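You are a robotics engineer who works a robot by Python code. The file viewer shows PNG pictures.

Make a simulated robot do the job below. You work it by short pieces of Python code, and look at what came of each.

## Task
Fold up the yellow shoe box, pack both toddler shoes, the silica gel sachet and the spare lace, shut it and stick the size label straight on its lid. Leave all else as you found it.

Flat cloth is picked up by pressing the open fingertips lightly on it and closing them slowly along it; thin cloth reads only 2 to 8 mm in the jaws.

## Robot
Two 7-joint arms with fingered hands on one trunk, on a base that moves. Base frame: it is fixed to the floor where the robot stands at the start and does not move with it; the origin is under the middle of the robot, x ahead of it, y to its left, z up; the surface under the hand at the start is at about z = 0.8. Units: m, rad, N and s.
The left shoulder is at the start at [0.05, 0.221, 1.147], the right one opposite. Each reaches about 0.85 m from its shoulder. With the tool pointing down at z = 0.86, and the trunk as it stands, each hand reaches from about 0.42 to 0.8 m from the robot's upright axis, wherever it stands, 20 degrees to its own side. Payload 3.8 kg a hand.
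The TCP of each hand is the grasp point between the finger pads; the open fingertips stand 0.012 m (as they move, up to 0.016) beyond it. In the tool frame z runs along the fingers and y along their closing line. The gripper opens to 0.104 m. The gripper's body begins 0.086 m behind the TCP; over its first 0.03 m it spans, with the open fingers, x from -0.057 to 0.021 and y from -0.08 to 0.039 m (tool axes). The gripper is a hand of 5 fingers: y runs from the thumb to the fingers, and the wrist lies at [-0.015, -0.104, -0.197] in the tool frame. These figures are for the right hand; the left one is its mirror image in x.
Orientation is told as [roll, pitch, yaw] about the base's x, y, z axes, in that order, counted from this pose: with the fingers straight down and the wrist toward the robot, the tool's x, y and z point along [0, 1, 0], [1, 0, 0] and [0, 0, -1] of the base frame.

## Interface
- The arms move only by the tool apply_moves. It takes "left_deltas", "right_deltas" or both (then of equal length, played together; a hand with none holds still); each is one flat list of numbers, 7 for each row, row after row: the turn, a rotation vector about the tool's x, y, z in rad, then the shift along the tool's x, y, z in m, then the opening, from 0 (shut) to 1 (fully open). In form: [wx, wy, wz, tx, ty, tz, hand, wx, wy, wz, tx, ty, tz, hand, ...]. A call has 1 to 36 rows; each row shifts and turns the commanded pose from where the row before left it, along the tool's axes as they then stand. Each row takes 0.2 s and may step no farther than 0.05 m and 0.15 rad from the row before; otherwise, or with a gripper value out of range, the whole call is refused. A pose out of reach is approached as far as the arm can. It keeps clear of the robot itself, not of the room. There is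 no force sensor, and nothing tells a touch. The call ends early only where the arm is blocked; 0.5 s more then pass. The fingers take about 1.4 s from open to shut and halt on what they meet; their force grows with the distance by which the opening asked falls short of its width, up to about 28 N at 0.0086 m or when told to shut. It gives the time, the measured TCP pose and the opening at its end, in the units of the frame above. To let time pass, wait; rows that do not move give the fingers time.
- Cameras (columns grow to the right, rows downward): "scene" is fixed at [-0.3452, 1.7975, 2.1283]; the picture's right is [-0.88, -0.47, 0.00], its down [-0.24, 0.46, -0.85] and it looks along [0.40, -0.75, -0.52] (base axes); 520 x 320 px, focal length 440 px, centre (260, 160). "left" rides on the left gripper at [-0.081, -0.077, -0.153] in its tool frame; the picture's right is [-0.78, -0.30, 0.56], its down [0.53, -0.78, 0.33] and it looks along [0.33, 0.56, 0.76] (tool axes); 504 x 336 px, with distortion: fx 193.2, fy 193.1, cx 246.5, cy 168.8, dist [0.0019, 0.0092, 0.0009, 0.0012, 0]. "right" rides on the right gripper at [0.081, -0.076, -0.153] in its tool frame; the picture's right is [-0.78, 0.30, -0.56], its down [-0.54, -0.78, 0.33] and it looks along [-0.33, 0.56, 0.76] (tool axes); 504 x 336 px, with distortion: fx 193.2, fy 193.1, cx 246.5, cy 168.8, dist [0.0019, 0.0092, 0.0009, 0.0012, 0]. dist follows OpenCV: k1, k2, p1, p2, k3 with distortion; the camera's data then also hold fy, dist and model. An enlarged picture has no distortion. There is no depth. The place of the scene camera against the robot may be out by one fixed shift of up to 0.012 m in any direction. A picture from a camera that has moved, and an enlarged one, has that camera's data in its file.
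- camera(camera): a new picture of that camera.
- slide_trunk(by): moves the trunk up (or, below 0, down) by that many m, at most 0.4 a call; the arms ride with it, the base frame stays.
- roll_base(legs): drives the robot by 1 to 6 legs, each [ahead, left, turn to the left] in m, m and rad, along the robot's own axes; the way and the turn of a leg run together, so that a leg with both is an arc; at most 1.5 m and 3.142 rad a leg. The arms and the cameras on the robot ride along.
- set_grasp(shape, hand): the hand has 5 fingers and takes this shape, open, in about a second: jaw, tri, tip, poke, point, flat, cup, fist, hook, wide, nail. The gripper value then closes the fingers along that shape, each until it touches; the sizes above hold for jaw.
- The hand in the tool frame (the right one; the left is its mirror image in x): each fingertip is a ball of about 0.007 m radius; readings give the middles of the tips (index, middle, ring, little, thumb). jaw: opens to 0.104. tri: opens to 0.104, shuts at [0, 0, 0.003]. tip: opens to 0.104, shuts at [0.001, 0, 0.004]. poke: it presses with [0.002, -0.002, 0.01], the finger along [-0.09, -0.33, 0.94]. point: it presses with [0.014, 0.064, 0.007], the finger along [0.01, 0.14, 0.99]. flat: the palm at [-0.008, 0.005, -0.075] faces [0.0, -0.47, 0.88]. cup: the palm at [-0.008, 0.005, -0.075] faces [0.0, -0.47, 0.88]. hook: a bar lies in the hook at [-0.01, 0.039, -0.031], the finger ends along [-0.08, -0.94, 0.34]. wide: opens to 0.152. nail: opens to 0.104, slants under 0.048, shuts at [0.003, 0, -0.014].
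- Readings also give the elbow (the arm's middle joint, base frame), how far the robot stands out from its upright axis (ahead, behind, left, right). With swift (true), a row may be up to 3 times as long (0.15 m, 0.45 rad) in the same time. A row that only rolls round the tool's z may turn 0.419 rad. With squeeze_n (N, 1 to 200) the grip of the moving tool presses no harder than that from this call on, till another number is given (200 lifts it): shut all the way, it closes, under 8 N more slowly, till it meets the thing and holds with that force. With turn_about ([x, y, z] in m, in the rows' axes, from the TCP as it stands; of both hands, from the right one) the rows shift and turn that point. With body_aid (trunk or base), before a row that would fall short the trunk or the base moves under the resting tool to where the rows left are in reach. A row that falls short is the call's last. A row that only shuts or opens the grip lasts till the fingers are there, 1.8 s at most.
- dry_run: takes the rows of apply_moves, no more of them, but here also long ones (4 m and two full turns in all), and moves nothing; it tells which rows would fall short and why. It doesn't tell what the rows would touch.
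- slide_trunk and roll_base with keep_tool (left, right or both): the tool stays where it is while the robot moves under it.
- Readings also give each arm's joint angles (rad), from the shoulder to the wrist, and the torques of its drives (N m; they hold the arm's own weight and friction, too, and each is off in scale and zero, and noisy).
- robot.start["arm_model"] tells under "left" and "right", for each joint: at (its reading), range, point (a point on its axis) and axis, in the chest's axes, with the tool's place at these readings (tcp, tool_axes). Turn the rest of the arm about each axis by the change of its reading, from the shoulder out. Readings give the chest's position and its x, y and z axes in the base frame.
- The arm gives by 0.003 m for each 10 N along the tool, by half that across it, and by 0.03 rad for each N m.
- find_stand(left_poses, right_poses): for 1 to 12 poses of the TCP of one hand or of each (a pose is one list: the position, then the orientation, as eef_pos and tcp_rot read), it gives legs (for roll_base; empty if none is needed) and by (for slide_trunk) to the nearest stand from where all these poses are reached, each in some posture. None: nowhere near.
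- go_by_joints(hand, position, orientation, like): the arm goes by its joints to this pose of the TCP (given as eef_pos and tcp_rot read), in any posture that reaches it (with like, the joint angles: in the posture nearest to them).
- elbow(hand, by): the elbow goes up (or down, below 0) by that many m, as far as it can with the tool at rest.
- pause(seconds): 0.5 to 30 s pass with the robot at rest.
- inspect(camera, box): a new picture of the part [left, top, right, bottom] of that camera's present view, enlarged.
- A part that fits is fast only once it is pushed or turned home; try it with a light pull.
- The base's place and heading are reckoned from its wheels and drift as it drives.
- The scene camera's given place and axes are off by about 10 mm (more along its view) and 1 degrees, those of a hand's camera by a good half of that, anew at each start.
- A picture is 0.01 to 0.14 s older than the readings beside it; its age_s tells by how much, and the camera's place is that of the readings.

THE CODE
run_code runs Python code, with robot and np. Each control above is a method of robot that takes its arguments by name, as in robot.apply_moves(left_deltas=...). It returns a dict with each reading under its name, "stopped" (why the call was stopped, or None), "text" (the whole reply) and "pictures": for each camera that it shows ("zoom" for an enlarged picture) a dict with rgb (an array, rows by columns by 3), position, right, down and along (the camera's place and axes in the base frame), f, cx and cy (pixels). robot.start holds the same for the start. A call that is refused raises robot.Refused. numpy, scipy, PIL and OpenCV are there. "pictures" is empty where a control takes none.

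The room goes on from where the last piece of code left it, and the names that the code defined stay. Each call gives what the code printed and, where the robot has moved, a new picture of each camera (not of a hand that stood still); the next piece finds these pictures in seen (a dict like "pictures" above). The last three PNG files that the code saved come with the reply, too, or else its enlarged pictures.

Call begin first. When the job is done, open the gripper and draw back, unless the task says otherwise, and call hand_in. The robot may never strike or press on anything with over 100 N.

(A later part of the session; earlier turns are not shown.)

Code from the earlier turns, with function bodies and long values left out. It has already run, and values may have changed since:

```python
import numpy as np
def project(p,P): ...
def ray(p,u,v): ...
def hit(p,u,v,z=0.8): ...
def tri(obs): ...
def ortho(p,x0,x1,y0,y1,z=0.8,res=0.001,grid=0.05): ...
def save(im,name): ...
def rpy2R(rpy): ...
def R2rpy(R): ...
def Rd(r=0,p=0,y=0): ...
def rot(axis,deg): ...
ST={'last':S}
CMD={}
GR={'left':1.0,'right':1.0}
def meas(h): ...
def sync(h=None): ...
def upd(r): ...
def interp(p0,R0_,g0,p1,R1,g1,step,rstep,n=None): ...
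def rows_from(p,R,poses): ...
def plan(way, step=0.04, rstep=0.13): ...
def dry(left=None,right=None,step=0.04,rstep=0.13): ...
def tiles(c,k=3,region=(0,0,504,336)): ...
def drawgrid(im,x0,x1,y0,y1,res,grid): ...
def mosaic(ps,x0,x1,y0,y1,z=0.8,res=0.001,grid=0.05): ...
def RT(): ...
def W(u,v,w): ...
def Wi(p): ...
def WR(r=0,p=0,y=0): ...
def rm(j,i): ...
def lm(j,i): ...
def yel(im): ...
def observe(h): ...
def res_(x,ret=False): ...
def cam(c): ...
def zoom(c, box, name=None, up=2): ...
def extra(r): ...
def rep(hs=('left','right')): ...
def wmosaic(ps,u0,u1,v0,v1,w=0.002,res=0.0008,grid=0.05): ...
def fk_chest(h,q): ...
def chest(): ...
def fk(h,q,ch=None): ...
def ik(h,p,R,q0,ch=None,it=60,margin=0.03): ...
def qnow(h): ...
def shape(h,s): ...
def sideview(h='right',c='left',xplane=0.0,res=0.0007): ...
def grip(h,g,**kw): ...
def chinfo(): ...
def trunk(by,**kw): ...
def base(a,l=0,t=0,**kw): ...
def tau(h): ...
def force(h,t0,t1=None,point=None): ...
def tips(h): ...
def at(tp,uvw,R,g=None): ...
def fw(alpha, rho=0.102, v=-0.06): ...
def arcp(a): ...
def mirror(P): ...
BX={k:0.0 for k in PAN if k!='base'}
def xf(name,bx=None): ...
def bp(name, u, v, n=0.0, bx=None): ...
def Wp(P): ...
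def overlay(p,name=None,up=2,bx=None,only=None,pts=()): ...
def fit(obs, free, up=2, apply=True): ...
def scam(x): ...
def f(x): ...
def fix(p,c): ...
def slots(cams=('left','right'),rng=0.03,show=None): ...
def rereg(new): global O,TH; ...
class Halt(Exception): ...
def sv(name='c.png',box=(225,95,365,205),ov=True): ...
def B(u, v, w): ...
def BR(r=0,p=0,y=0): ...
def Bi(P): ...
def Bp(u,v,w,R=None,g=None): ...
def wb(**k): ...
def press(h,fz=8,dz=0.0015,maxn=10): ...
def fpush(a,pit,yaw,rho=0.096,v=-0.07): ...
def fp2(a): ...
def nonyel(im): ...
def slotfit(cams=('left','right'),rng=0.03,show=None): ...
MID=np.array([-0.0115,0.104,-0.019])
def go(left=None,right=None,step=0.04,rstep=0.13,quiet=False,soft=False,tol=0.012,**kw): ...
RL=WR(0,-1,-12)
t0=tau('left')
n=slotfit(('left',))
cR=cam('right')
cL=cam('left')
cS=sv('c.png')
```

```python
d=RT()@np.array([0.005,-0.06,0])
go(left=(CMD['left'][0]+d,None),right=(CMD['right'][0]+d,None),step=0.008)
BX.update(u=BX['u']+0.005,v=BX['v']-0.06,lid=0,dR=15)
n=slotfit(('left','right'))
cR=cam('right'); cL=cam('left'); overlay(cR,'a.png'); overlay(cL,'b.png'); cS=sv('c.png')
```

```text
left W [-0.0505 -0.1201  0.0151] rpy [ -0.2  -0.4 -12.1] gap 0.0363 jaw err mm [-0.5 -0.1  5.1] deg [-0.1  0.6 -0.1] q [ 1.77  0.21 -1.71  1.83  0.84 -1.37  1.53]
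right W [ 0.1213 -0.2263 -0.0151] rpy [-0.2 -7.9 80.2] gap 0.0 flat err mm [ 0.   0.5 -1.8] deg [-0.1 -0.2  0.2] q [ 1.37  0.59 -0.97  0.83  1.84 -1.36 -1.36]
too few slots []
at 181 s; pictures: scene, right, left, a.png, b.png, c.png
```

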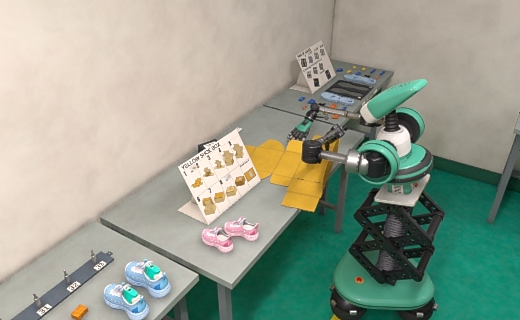

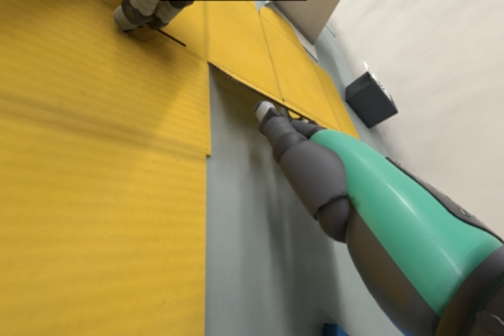

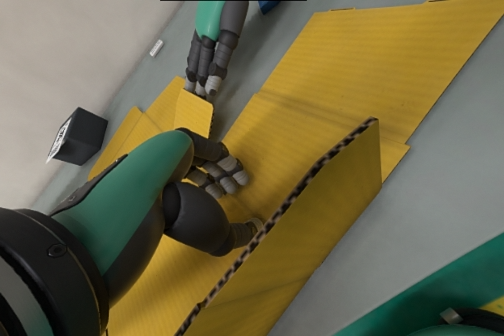

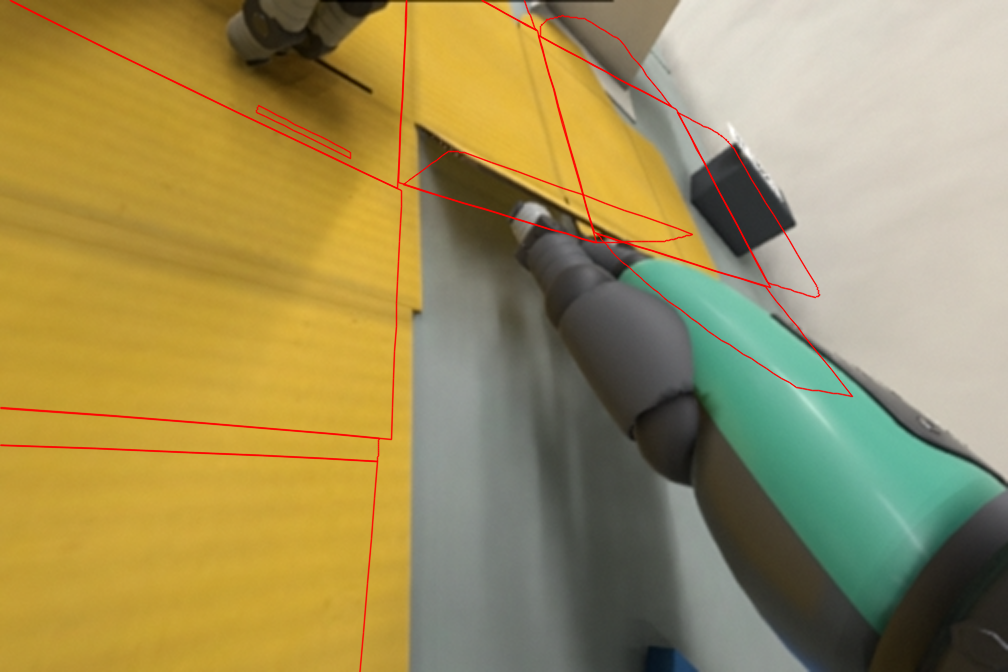

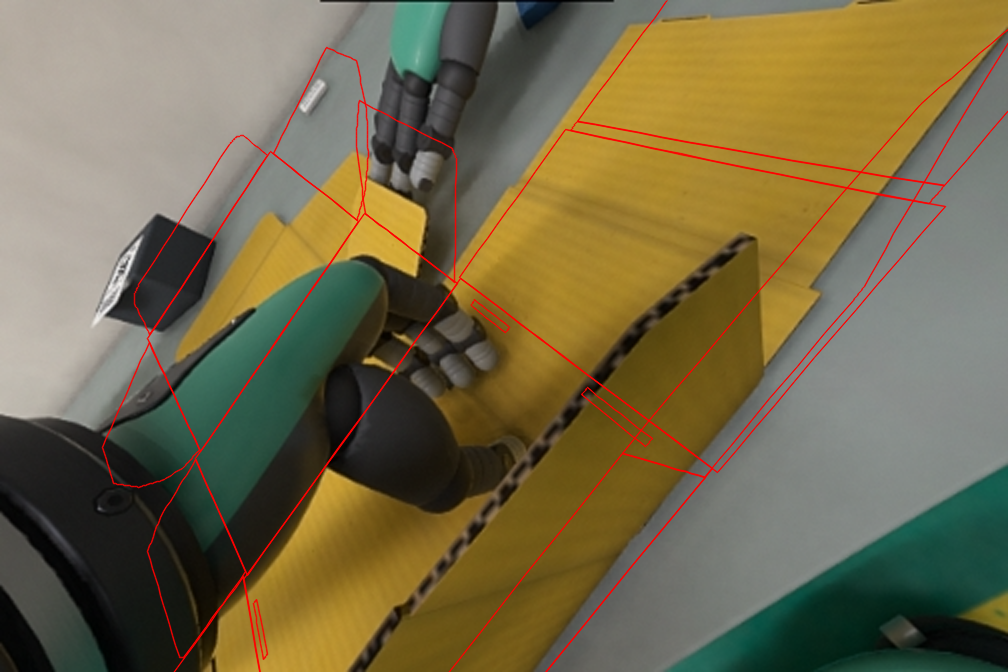

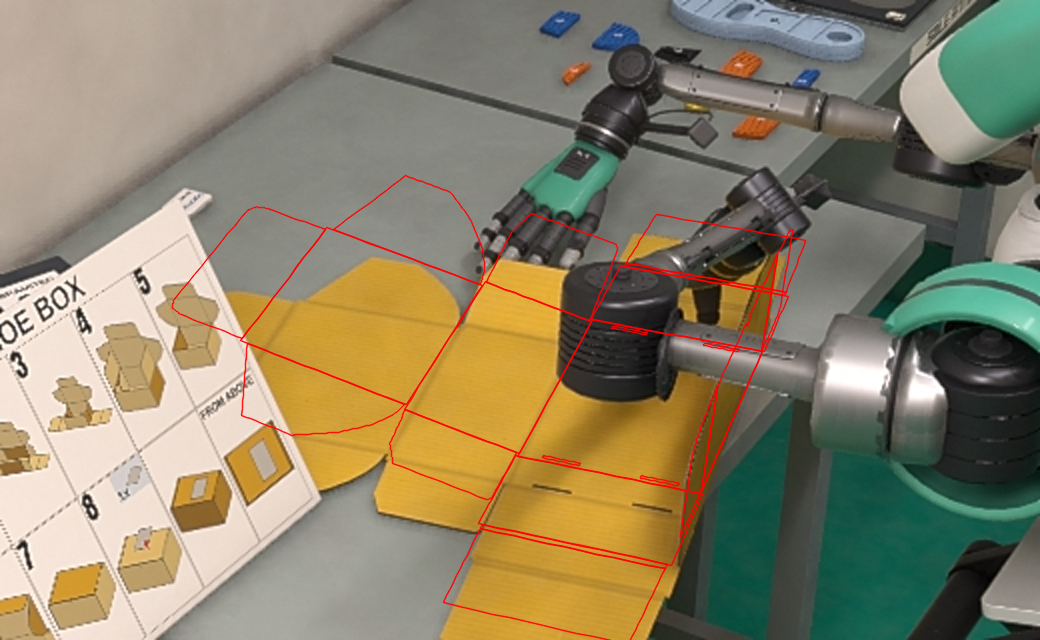

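```python
go(right=[at(MID,Wi(CMD['right'][0]+CMD['right'][1]@MID)+np.array([-0.01,-0.05,0.004]),CMD['right'][1]),at(MID,(0.08,-0.24,0.20),WR(0,0,60))],left=[(W(-0.05,-0.12,0.06),None),(W(-0.05,-0.08,0.2),None)])
shape('right','jaw')
go(left=(W(-0.07,0.08,0.2),WR(0,0,-15),0.6),right=(W(-0.04,-0.18,0.2),WR(0,0,15),0.6))
base(-0.10)
trunk(0.04)
BX.update(u=-0.072,v=0.018,th=13,B=0,eBR=15,dR=0,lid=0,F=90)
n=slotfit(show='b.png')
if n: BX.update(n)
cR=cam('right'); cL=cam('left'); overlay(cR,'a.png'); overlay(cL,'b.png'); cS=sv('c.png')
```

```text
left W [-0.0501 -0.0801  0.1988] rpy [  0.1  -0.5 -12. ] gap 0.037 jaw err mm [-0.1 -0.1 -1.2] deg [ 0.2  0.4 -0. ] q [ 2.02  0.33 -1.4   1.88  1.2  -1.58  1.32]
right W [ 0.0194 -0.3254  0.1799] rpy [ 0.1  0.  60. ] gap 0.0 flat err mm [ 1.4 -1.1 -1.1] deg [ 0.  0. -0.] q [ 1.5   1.16 -0.86  1.55  1.84 -1.49 -0.66]
left W [-0.069   0.0779  0.2011] rpy [  0.1   0.3 -15. ] gap 0.0623 jaw err mm [ 1.  -2.1  1.1] deg [ 0.1  0.3 -0. ] q [ 1.97  0.91 -1.3   2.24  1.33 -1.51  1.06]
right W [-0.0409 -0.1804  0.1988] rpy [ 0.1 -0.2 15. ] gap 0.0625 jaw err mm [-0.9 -0.4 -1.2] deg [ 0.2 -0.1 -0. ] q [ 1.66  1.09 -0.99  2.19  1.31 -1.52  0.77]
chest W [-0.5897 -0.0081  0.2779] pitch 13.6 base W [-0.63  -0.006] hd 0.0 [-0.156, 0.3] [0.561, 0.358, 0.499, 0.542]
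chest W [-0.6058 -0.0072  0.3217] pitch 10.3 base W [-0.63  -0.006] hd 0.0 [-0.196, 0.26] [0.561, 0.357, 0.476, 0.52]
slots [('l', 1, 1), ('l', 1, -1), ('r', 1, 1), ('r', 1, -1)] pose [-72.8   9.2  13.6] res [ 0.3  1.6  0.5  1.3 -0.3 -1.6 -0.5 -1.3]
at 190 s; pictures: scene, right, left, a.png, b.png, c.png
```

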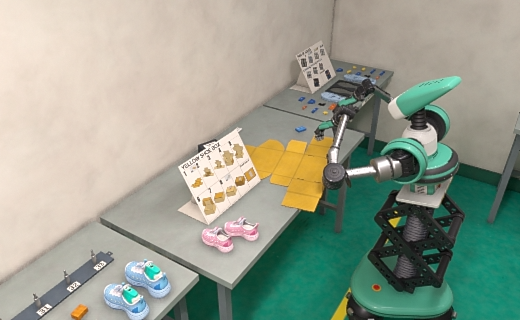

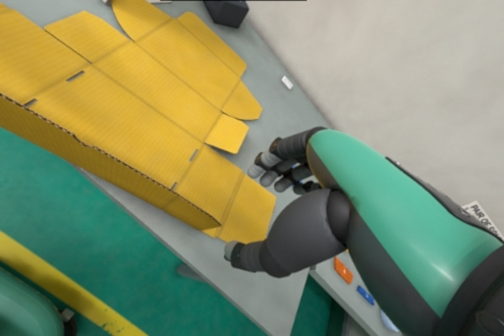

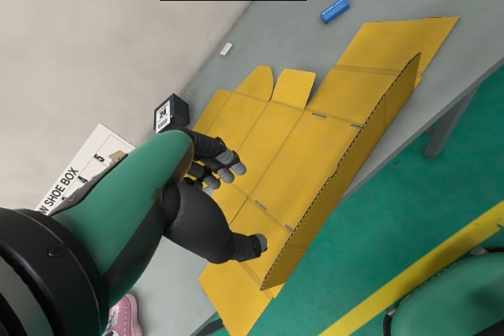

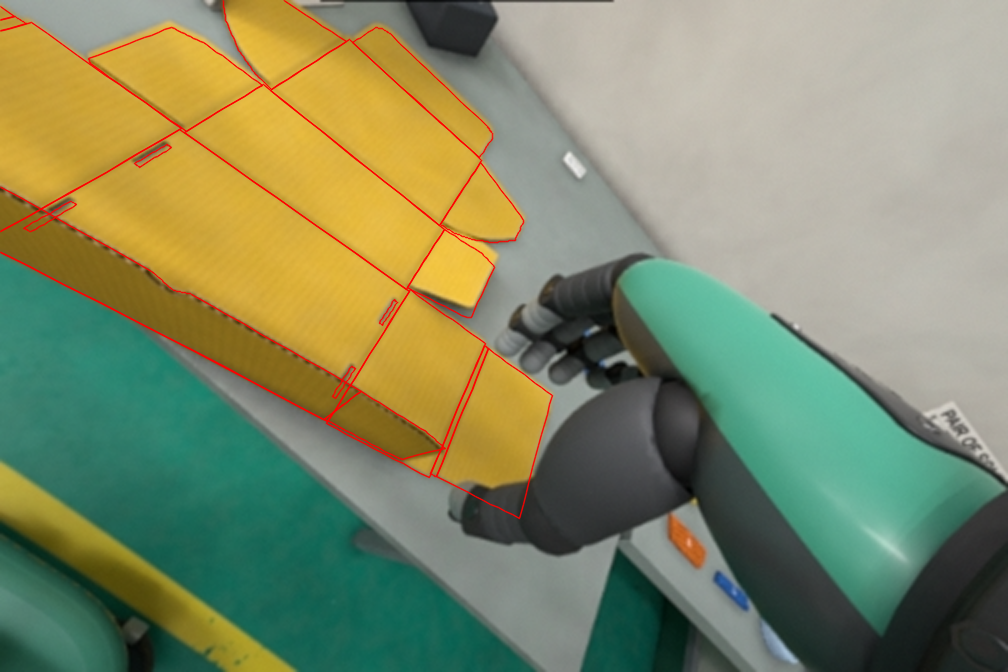

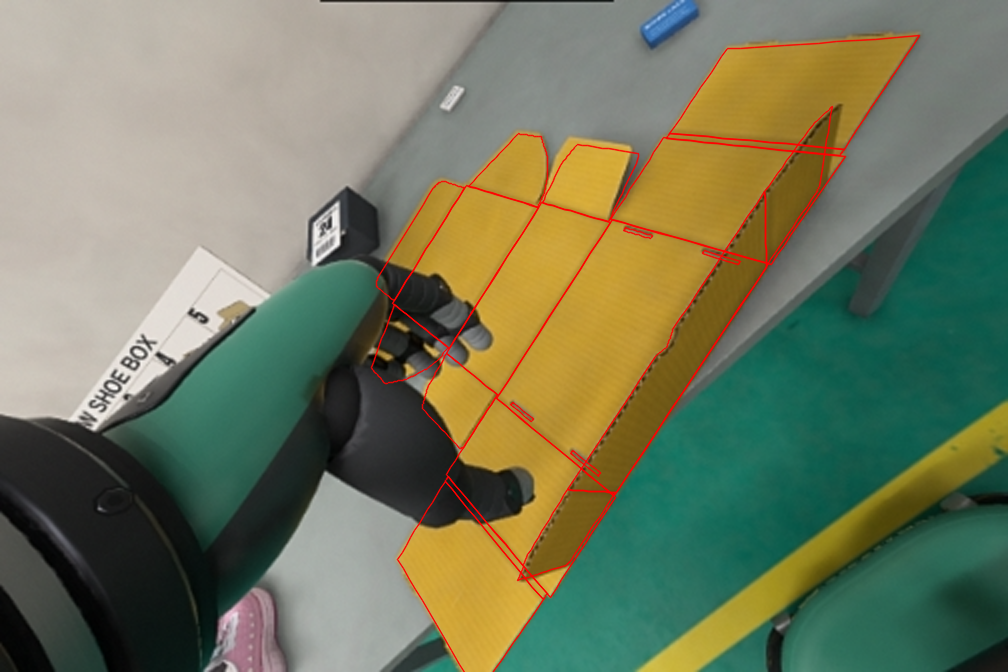

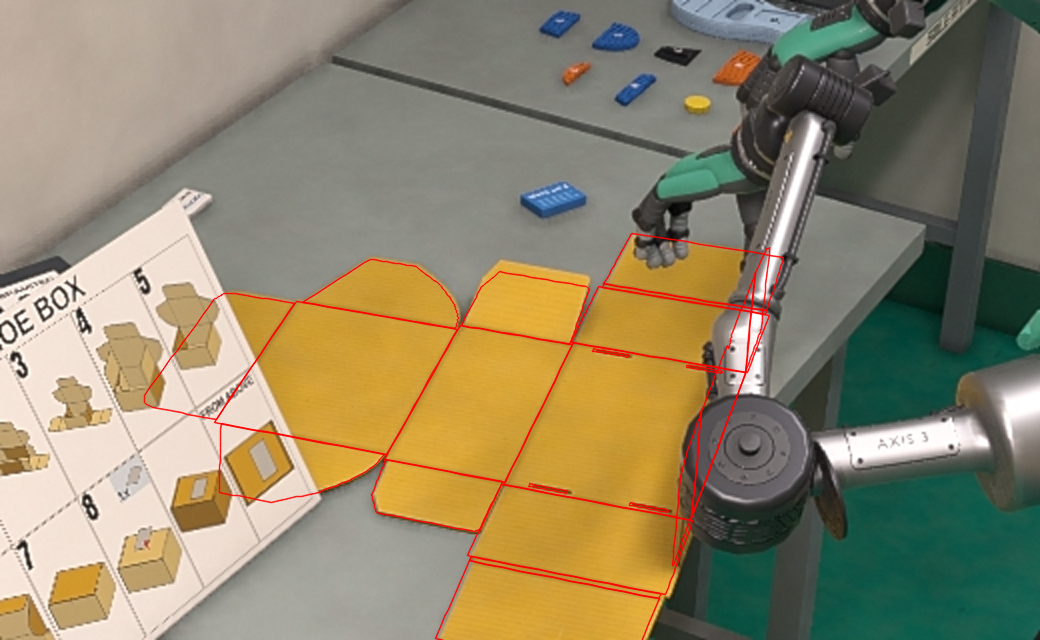

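```python
BX['eBR']=25
def two(w,g): return dict(left=Bp(-0.086,0.10,w,BR(0,0,-13),g),right=Bp(-0.086,-0.10,w,BR(0,0,13),g))
go(**two(0.16,0.55)); go(**two(0.08,0.55))
r=upd(robot.apply_moves(left_deltas=[0]*6+[0.],right_deltas=[0]*6+[0.],squeeze_n=20)); GR.update(left=0.,right=0.)
print(r['left_finger_gap'],r['right_finger_gap'])
b0=dict(BX); L=[];Rr=[]
for t in np.linspace(0,1,6)[1:]:
    BX.update(u=b0['u']+(-0.075-b0['u'])*t,v=b0['v']+(-0.06-b0['v'])*t,th=b0['th']+(-4-b0['th'])*t)
    d=two(0.082,0.); L.append(d['left']); Rr.append(d['right'])
go(left=L,right=Rr,step=0.008,rstep=0.03)
n=slotfit()
if n: BX.update(n)
cR=cam('right'); cL=cam('left'); overlay(cR,'a.png'); overlay(cL,'b.png'); cS=sv('c.png')
```

```text
left W [-0.1797  0.0866  0.1608] rpy [-0.  -0.6  0.5] gap 0.0574 jaw err mm [0.3 0.5 0.8] deg [ 0.  -0.6 -0.1] q [ 1.34  0.78 -1.03  2.32  0.85 -1.79  1.25]
right W [-0.1326 -0.1068  0.1612] rpy [-0.1  0.1 26.7] gap 0.0569 jaw err mm [0.2 1.5 1.2] deg [-0.1 -0.   0.1] q [ 1.18  0.78 -0.82  2.12  1.   -1.52  0.58]
left W [-0.179   0.0883  0.0795] rpy [ 0.1 -0.4  0.3] gap 0.0571 jaw err mm [ 1.   2.2 -0.5] deg [ 0.1 -0.4 -0.3] q [ 1.18  0.83 -1.15  2.31  0.64 -1.64  1.27]
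right W [-0.1323 -0.1073  0.082 ] rpy [-0.1  0.1 26.7] gap 0.0574 jaw err mm [0.5 0.9 2. ] deg [-0.1 -0.   0.1] q [ 1.02  0.83 -0.88  2.12  0.86 -1.35  0.57]
0.0032 0.0001
left W [-0.1534  0.0475  0.0823] rpy [  0.5   0.  -17.2] gap 0.0 jaw err mm [0.4 1.8 0.3] deg [ 0.4 -0.1 -0.2] q [ 1.24  0.76 -1.16  2.18  0.75 -1.44  0.98]
right W [-0.1692 -0.1558  0.0834] rpy [-0.3  0.1  9. ] gap 0.0001 jaw err mm [-1.4 -2.   1.4] deg [-0.3  0.  -0. ] q [ 0.93  0.97 -0.83  2.32  0.74 -1.48  0.91]
slots [('l', 1, 1), ('l', 1, -1)] pose [-73.9 -63.9  -5.3] res [ 0.1  1.2 -0.1 -1.2]
at 198 s; pictures: scene, right, left, a.png, b.png, c.png
```

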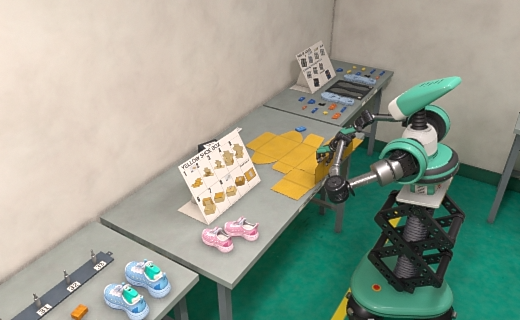

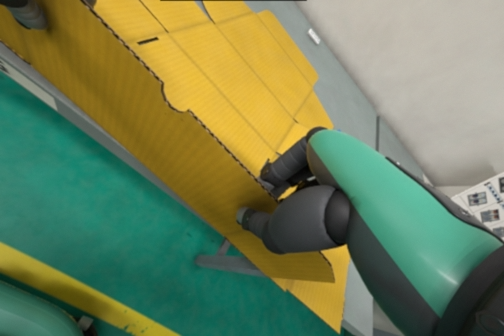

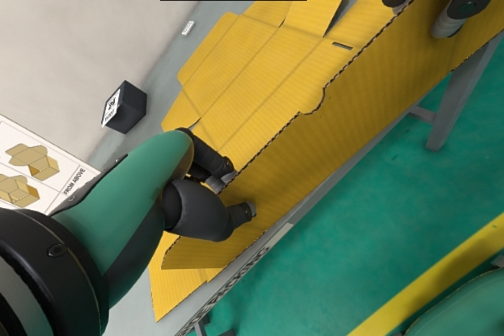

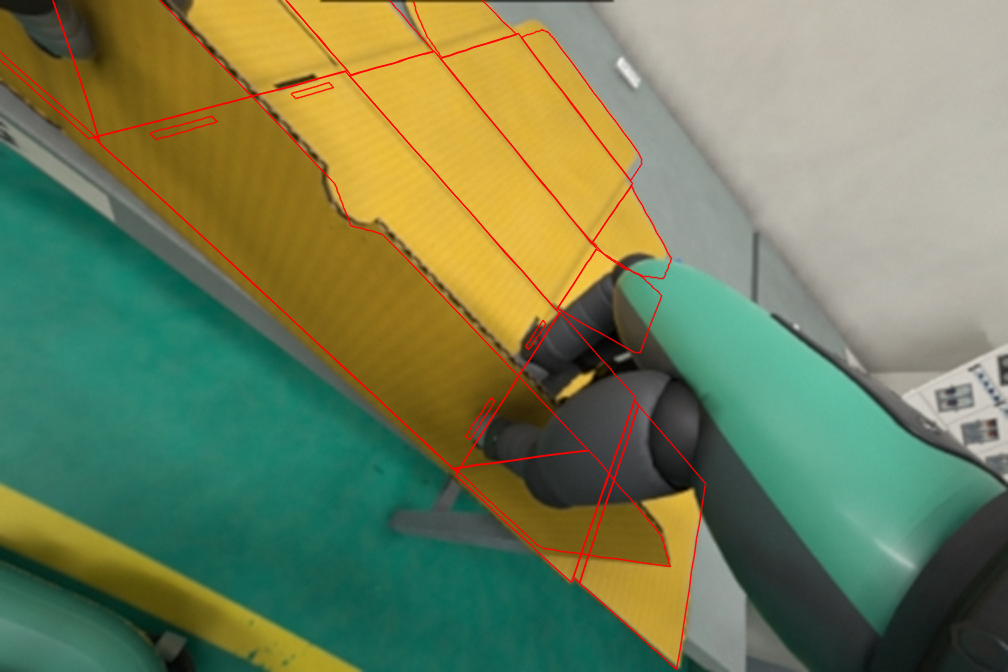

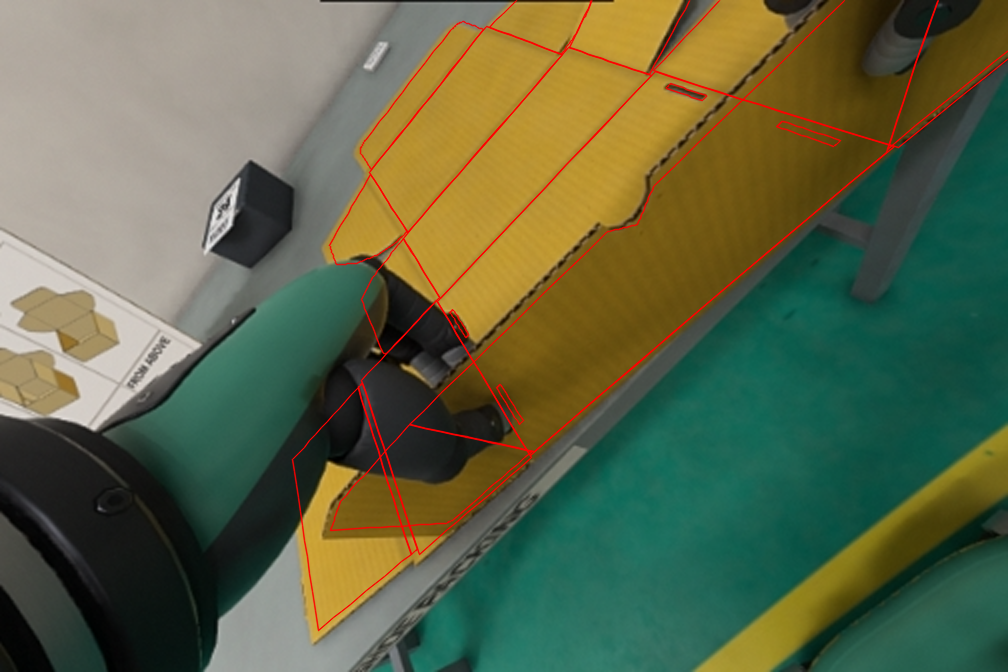

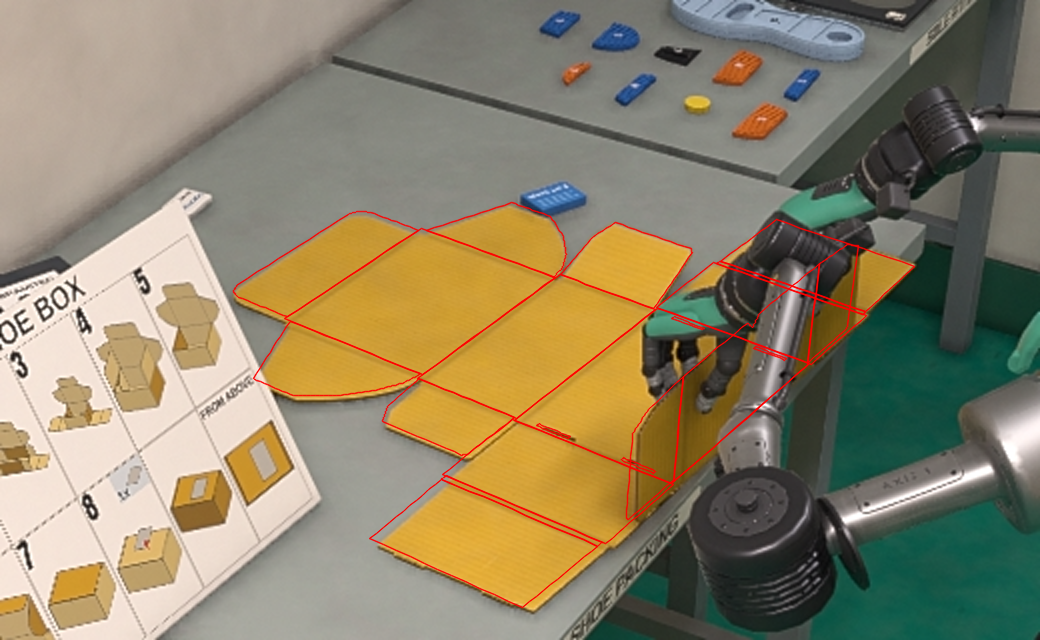

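```python
r=upd(robot.apply_moves(left_deltas=[0]*6+[0.5],right_deltas=[0]*6+[0.5],squeeze_n=200)); GR.update(left=0.5,right=0.5)
go(left=(CMD['left'][0]+[0,0,0.13],None),right=(CMD['right'][0]+[0,0,0.13],None))
go(left=(W(-0.13,0.05,0.21),WR(0,0,-40),1.0),right=(W(-0.08,-0.28,0.21),WR(0,0,45),1.0))
shape('right','flat')
trunk(-0.04); base(0.10,-0.05)
BX.update(th=-4.5)
n=slotfit()
if n: BX.update(n)
RL=BR(0,0,-85)
go(left=[Bp(0.012,-0.02,0.17,RL,1.0),Bp(0.012,-0.02,0.021,RL,1.0)])
press('left',fz=17,maxn=12)
RH=BR(0,-10,84)
go(right=[at(MID,B(0.18,-0.26,0.10),RH),at(MID,B(0.18,-0.235,0.016),RH)])
print(Bi(tips('right')).round(3))
cR=cam('right'); cL=cam('left'); overlay(cR,'a.png'); overlay(cL,'b.png'); cS=sv('c.png')
```

```text
left W [-0.1556  0.0467  0.2144] rpy [  0.3  -0.1 -17.2] gap 0.052 jaw err mm [-1.8  0.9  2.4] deg [ 0.2 -0.2 -0.2] q [ 1.48  0.68 -0.99  2.14  1.03 -1.68  0.94]
right W [-0.1672 -0.1534  0.2146] rpy [-0.2  0.2  9.1] gap 0.0494 jaw err mm [0.5 0.3 2.6] deg [-0.3  0.1  0.1] q [ 1.24  0.85 -0.69  2.26  1.02 -1.78  0.87]
left W [-0.1306  0.0504  0.212 ] rpy [  0.3  -0.2 -39.9] gap 0.1003 jaw err mm [-0.6  0.4  2. ] deg [ 0.1 -0.3  0.1] q [ 1.42  0.72 -0.92  2.    1.22 -1.47  0.43]
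right W [-0.0805 -0.2794  0.2121] rpy [ 0.1  0.2 44.8] gap 0.0981 jaw err mm [-0.5  0.6  2.1] deg [-0.1  0.2 -0.2] q [ 1.17  0.97 -0.51  1.69  1.46 -1.53 -0.27]
chest W [-0.5924 -0.0082  0.2779] pitch 13.5 base W [-0.63  -0.006] hd 0.0 [-0.156, 0.3] [0.652, 0.358, 0.449, 0.524]
chest W [-0.4901 -0.0589  0.2794] pitch 13.4 base W [-0.525 -0.063] hd -0.2 [-0.156, 0.3] [0.652, 0.38, 0.45, 0.523]
slots [('l', 1, 1), ('l', 1, -1), ('l', -1, 1), ('l', -1, -1), ('r', 1, 1), ('r', 1, -1), ('r', -1, -1)] pose [-75.6 -60.7  -4.4] res [ 0.2  1.5  0.1  1.4 -0.6  1.6 -0.6  1.4  0.2 -1.9  0.7 -2.  -0.  -2.1]
left W [-0.0625 -0.0819  0.0195] rpy [ -0.1   0.3 -89.4] gap 0.1003 jaw err mm [ 2.7 -0.4 -1.5] deg [0.3 0.1 0. ] q [ 1.08  0.46 -0.88  1.83  1.3  -1.42 -0.5 ]
left press 10 F [-0.6  2.2 19.4] lag mm 5.7 tips w [0.0105 0.0099 0.0135 0.0307 0.009 ] TCP [ 0.0127 -0.0205  0.0117]
right W [ 0.0575 -0.4032 -0.0211] rpy [  0.1 -10.3  79.5] gap 0.0 flat err mm [ 0.8  1.  -0.3] deg [ 0.3  0.1 -0.1] q [ 1.03  0.73 -0.35  0.98  1.59 -1.65 -1.46]
[[ 0.158 -0.243  0.016]
 [ 0.181 -0.232  0.016]
 [ 0.202 -0.243  0.021]
 [ 0.221 -0.271  0.025]
 [ 0.124 -0.28   0.036]]
at 219 s; pictures: scene, right, left, a.png, b.png, c.png
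```

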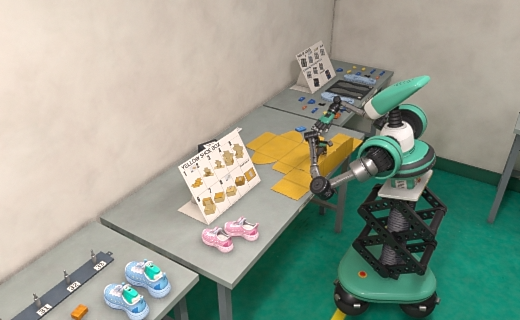

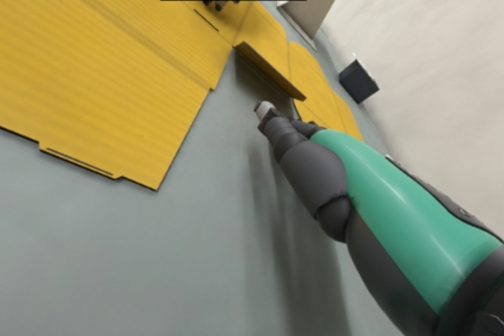

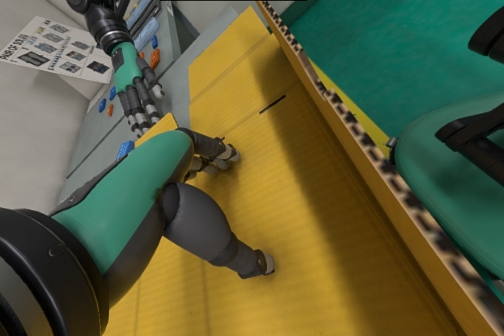

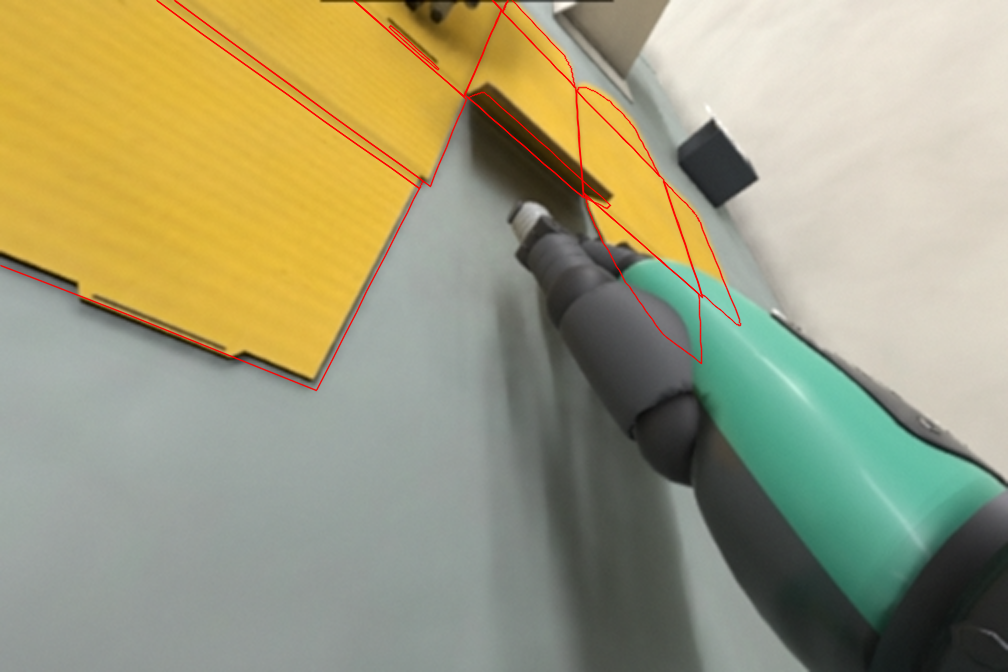

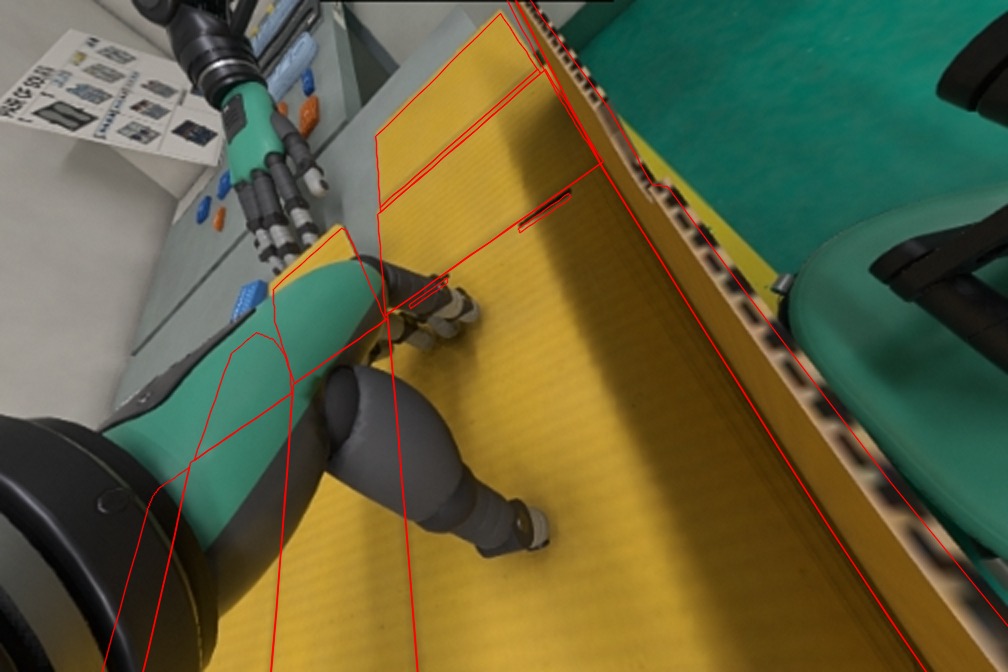

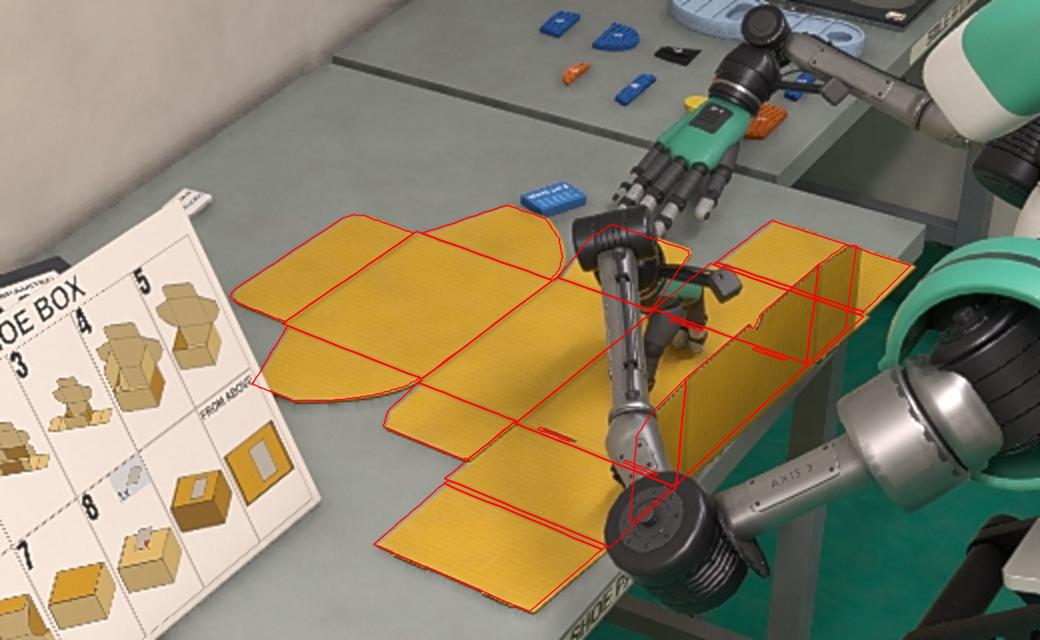

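```python
go(right=at(MID,B(0.17,-0.26,0.10),RH))
shape('right','point'); grip('right',1.0)
IDX=np.array(ST['last']['right_fingertips'][0]); print(ST['last']['right_fingertips'])
RH=BR(0,-17,86)
go(right=[at(IDX,B(0.168,-0.24,0.06),RH),at(IDX,B(0.168,-0.23,0.013),RH)])
t0=tau('right')
go(right=[at(IDX,B(0.168,-0.135,0.0115),RH),at(IDX,B(0.168,-0.118,0.014),RH)],step=0.012)
print(Bi(tips('right')).round(3),force('right',t0).round(1))
BX.update(B=15,eBR=55)
cR=cam('right'); cL=cam('left'); overlay(cR,'a.png'); overlay(cL,'b.png'); cS=sv('c.png')
```

```text
right W [ 0.0453 -0.4287  0.0634] rpy [ -0.  -10.1  79.5] gap 0.0 flat err mm [ 0.6 -0.3  0.2] deg [ 0.1 -0.  -0.1] q [ 1.12  0.81 -0.3   1.06  1.63 -1.78 -1.34]
[[0.0142, 0.0633, 0.0001], [-0.0098, -0.0069, -0.0572], [-0.0243, -0.0098, -0.0621], [-0.0373, -0.0102, -0.067], [0.0175, 0.0312, -0.0271]]
right W [ 0.0797 -0.3649 -0.0048] rpy [  0.2 -16.8  81.4] gap 0.0 point err mm [ 0.2 -0.1  0.6] deg [-0.2  0.2 -0.2] q [ 1.12  0.64 -0.37  0.86  1.63 -1.66 -1.49]
right W [ 0.091  -0.2547 -0.0051] rpy [  0.3 -16.8  81.3] gap 0.0962 point err mm [ 2.9 -1.6 -0.7] deg [-0.2  0.3 -0.2] q [ 1.05  0.52 -0.4   1.08  1.57 -1.52 -1.28]
[[ 0.171 -0.127  0.009]
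 [ 0.19  -0.204  0.047]
 [ 0.203 -0.21   0.053]
 [ 0.216 -0.213  0.056]
 [ 0.165 -0.157  0.03 ]] [-0.3 -6.4 -0.8]
at 229 s; pictures: scene, right, a.png, b.png, c.png
```

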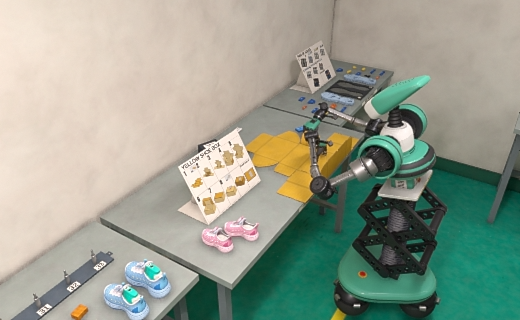

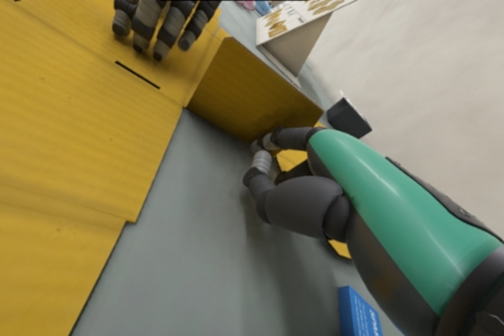

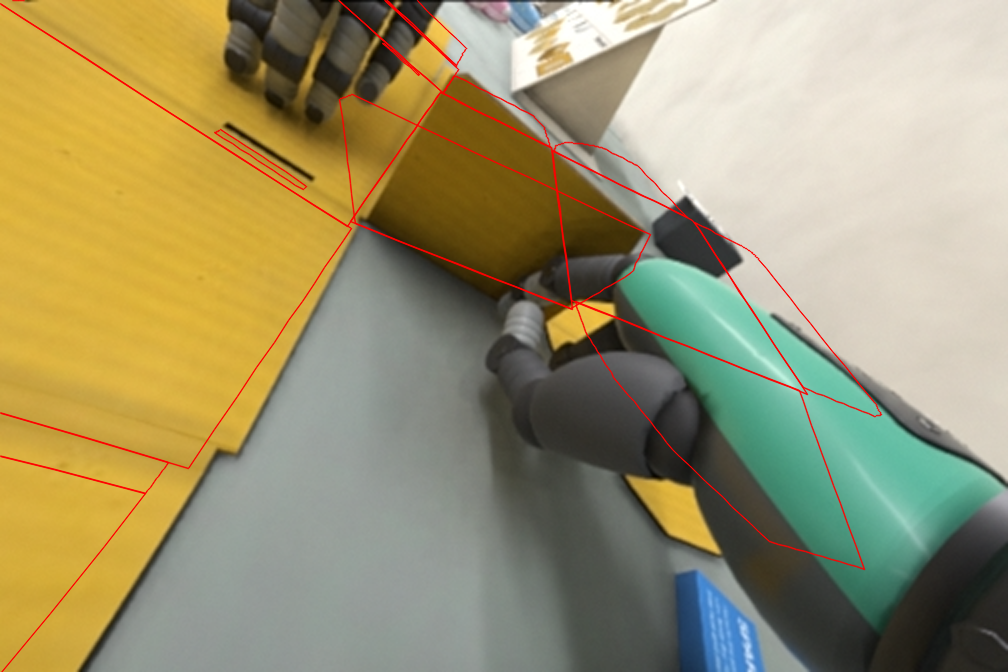

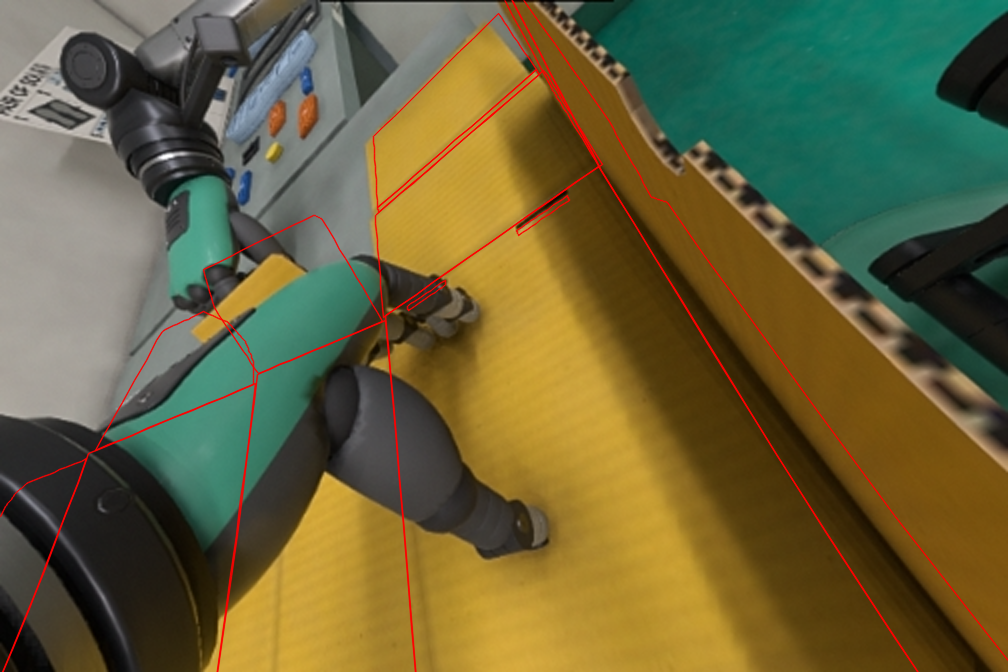

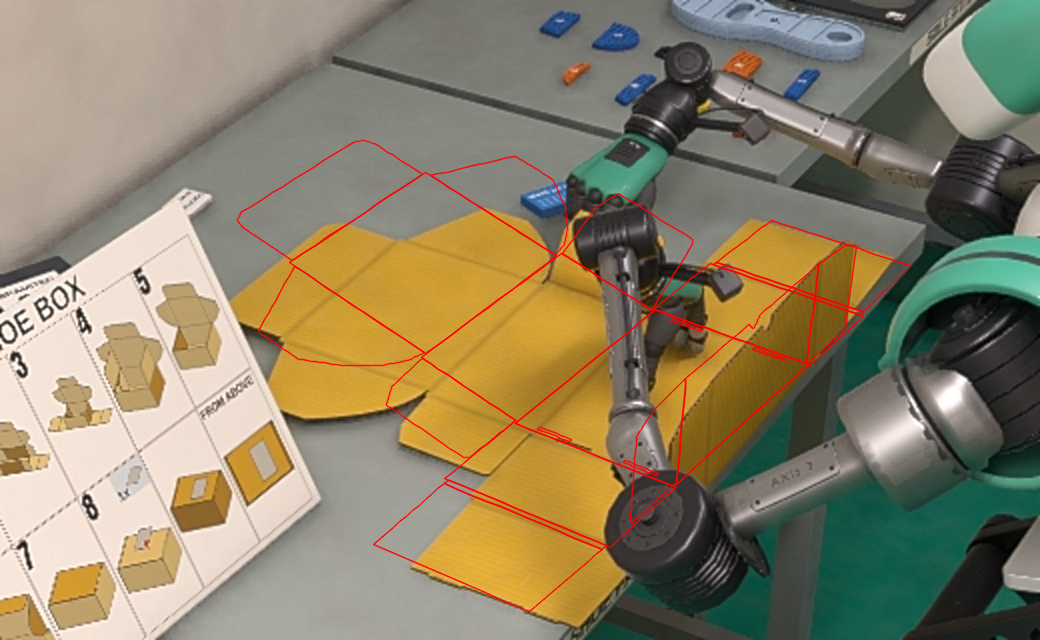

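```python
go(right=[at(IDX,B(0.168,-0.20,0.016),RH),at(IDX,B(0.165,-0.24,0.13),RH)],step=0.02)
def wrench(h,t0):
    p,R,pts,axs=fk(h,qnow(h)); J=np.hstack([np.cross(axs,p-pts),axs]); wgt=np.array([1,1,1.5,1.5,5,8,8.])
    x=np.linalg.lstsq(J*wgt[:,None],-(tau(h)-t0)*wgt,rcond=None)[0]
    return x[:3]@R,x[3:]@R   # tool axes
tp=tau('left'); 
go(left=(CMD['left'][0]+[0,0,0.012],None))
F,M=wrench('left',tp); print('F',(-F).round(1),'M',(-M).round(2),'centre y',(M[0]/F[2]).round(3),'x',(-M[1]/F[2]).round(3))
BX.update(B=0,eBR=45,th=2,v=-0.058,u=-0.085)
n=slotfit()
if n: BX.update(n)
cR=cam('right'); overlay(cR,'a.png'); cS=sv('c.png')
```

```text
right W [ 0.077  -0.3747  0.1111] rpy [  0.2 -16.8  81.4] gap 0.0001 point err mm [ 1.2 -0.1 -0.5] deg [-0.2  0.2 -0.2] q [ 1.28  0.69 -0.34  0.96  1.66 -1.8  -1.29]
left W [-0.0644 -0.0816  0.016 ] rpy [ -0.1   0.1 -89.3] gap 0.0961 jaw err mm [ 0.7 -0.1 -2. ] deg [0.1 0.1 0.1] q [ 1.07  0.46 -0.87  1.83  1.3  -1.41 -0.51]
F [  9.    2.6 -19.1] M [ 0.91 -2.06  1.29] centre y -0.048 x -0.108
slots [('l', -1, -1), ('r', 1, -1), ('r', -1, 1), ('r', -1, -1)] pose [-84.8 -55.5   0.7] res [-0.2  3.5  0.5 -0.9 -0.3 -1.5  0.  -1.1]
at 235 s; pictures: scene, right, left, a.png, c.png
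```

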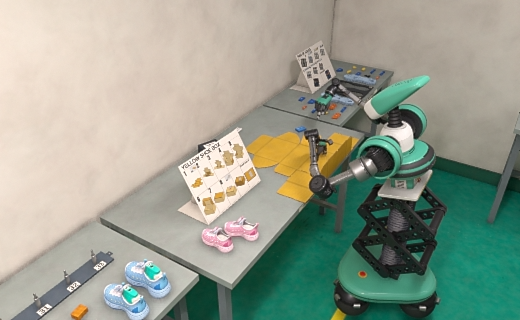

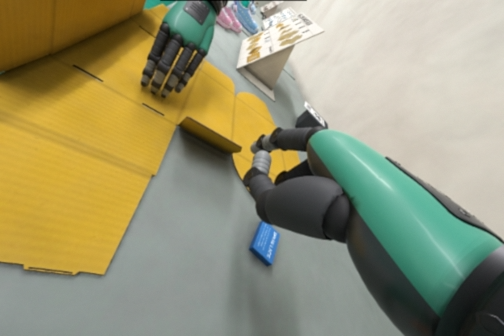

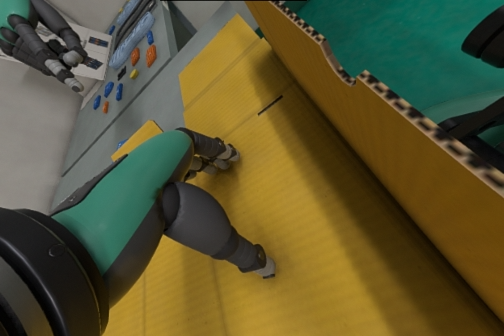

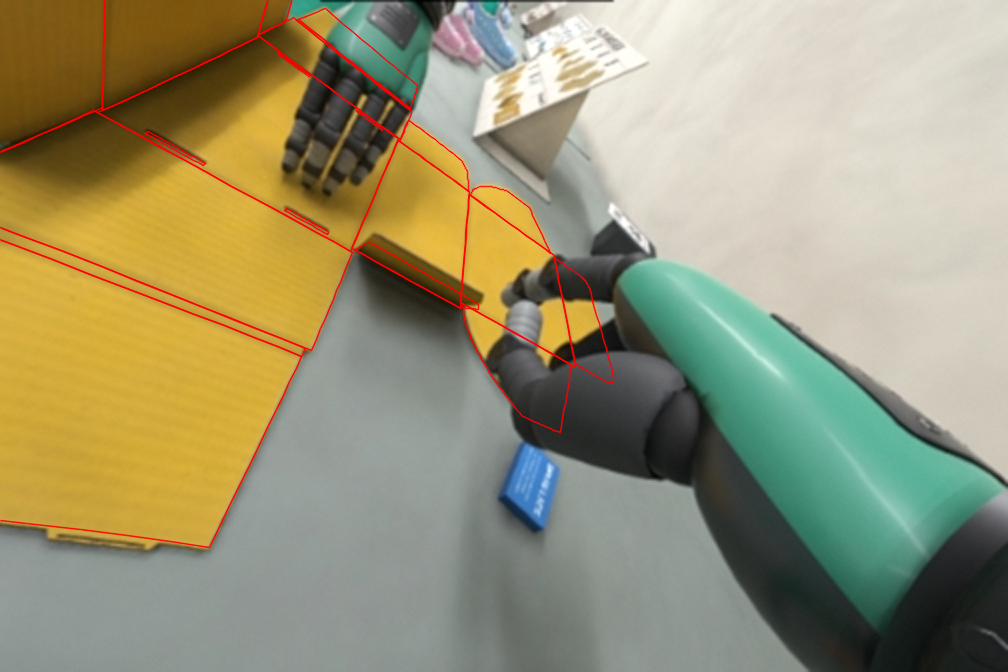

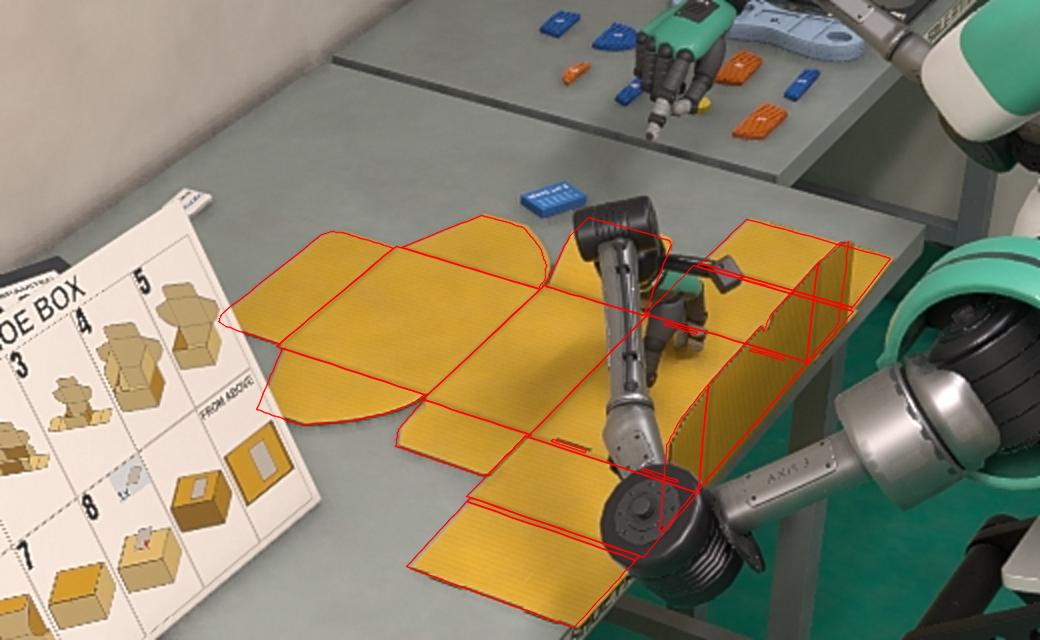

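```python
BX['eBR']=50
RL=BR(0,-1.5,-88)
go(left=[(CMD['left'][0]+[0,0,0.012],None),Bp(0.012,0.0,0.028,RL,1.0),Bp(0.012,0.0,0.018,RL,1.0)])
press('left',fz=17,maxn=12)
shape('right','tip')
RH=BR(0,-10,90)
go(right=[Bp(0.168,-0.155,0.13,RH,0.9),Bp(0.168,-0.152,0.052,RH,0.9)])
print(Bi(tips('right')).round(3))
cR=cam('right'); overlay(cR,'a.png')
go(right=[Bp(0.168,-0.143,0.058,RH,0.5),Bp(0.168,-0.136,0.064,BR(0,-5,90),0.2)],step=0.004)
r=grip('right',0.0,squeeze_n=15); print(r['right_finger_gap'],Bi(tips('right')).round(3))
BX['eBR']=80
cR=cam('right'); overlay(cR,'b.png')
```

```text
left W [-0.072  -0.0567  0.0175] rpy [ -0.1  -1.5 -87.2] gap 0.1023 jaw err mm [ 0.8 -1.3 -0.5] deg [-0.   0.1  0.1] q [ 1.01  0.56 -0.82  1.92  1.32 -1.38 -0.5 ]
left press 9 F [ 0.1  2.3 17.5] lag mm 8.6 tips w [0.0124 0.0114 0.0153 0.0336 0.0094] TCP [ 0.0127 -0.0005  0.0131]
right W [ 0.086  -0.204   0.0526] rpy [  0.1 -10.1  90.7] gap 0.0926 tip err mm [0.9 1.4 0.6] deg [0.1 0.1 0. ] q [ 1.24  0.44 -0.53  1.1   1.52 -1.64 -1.19]
[[ 0.169 -0.097  0.059]
 [ 0.178 -0.161  0.098]
 [ 0.194 -0.168  0.107]
 [ 0.205 -0.17   0.112]
 [ 0.169 -0.203  0.04 ]]
right W [ 0.0879 -0.1893  0.0641] rpy [ 0.  -5.  90.6] gap 0.0293 tip err mm [3.  0.1 0.1] deg [ 0.   0.  -0.1] q [ 1.28  0.42 -0.58  1.13  1.46 -1.66 -1.12]
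0.011 [[ 0.167 -0.135  0.065]
 [ 0.178 -0.145  0.122]
 [ 0.195 -0.148  0.129]
 [ 0.206 -0.149  0.134]
 [ 0.169 -0.147  0.063]]
at 247 s; pictures: scene, right, left, a.png, b.png
```

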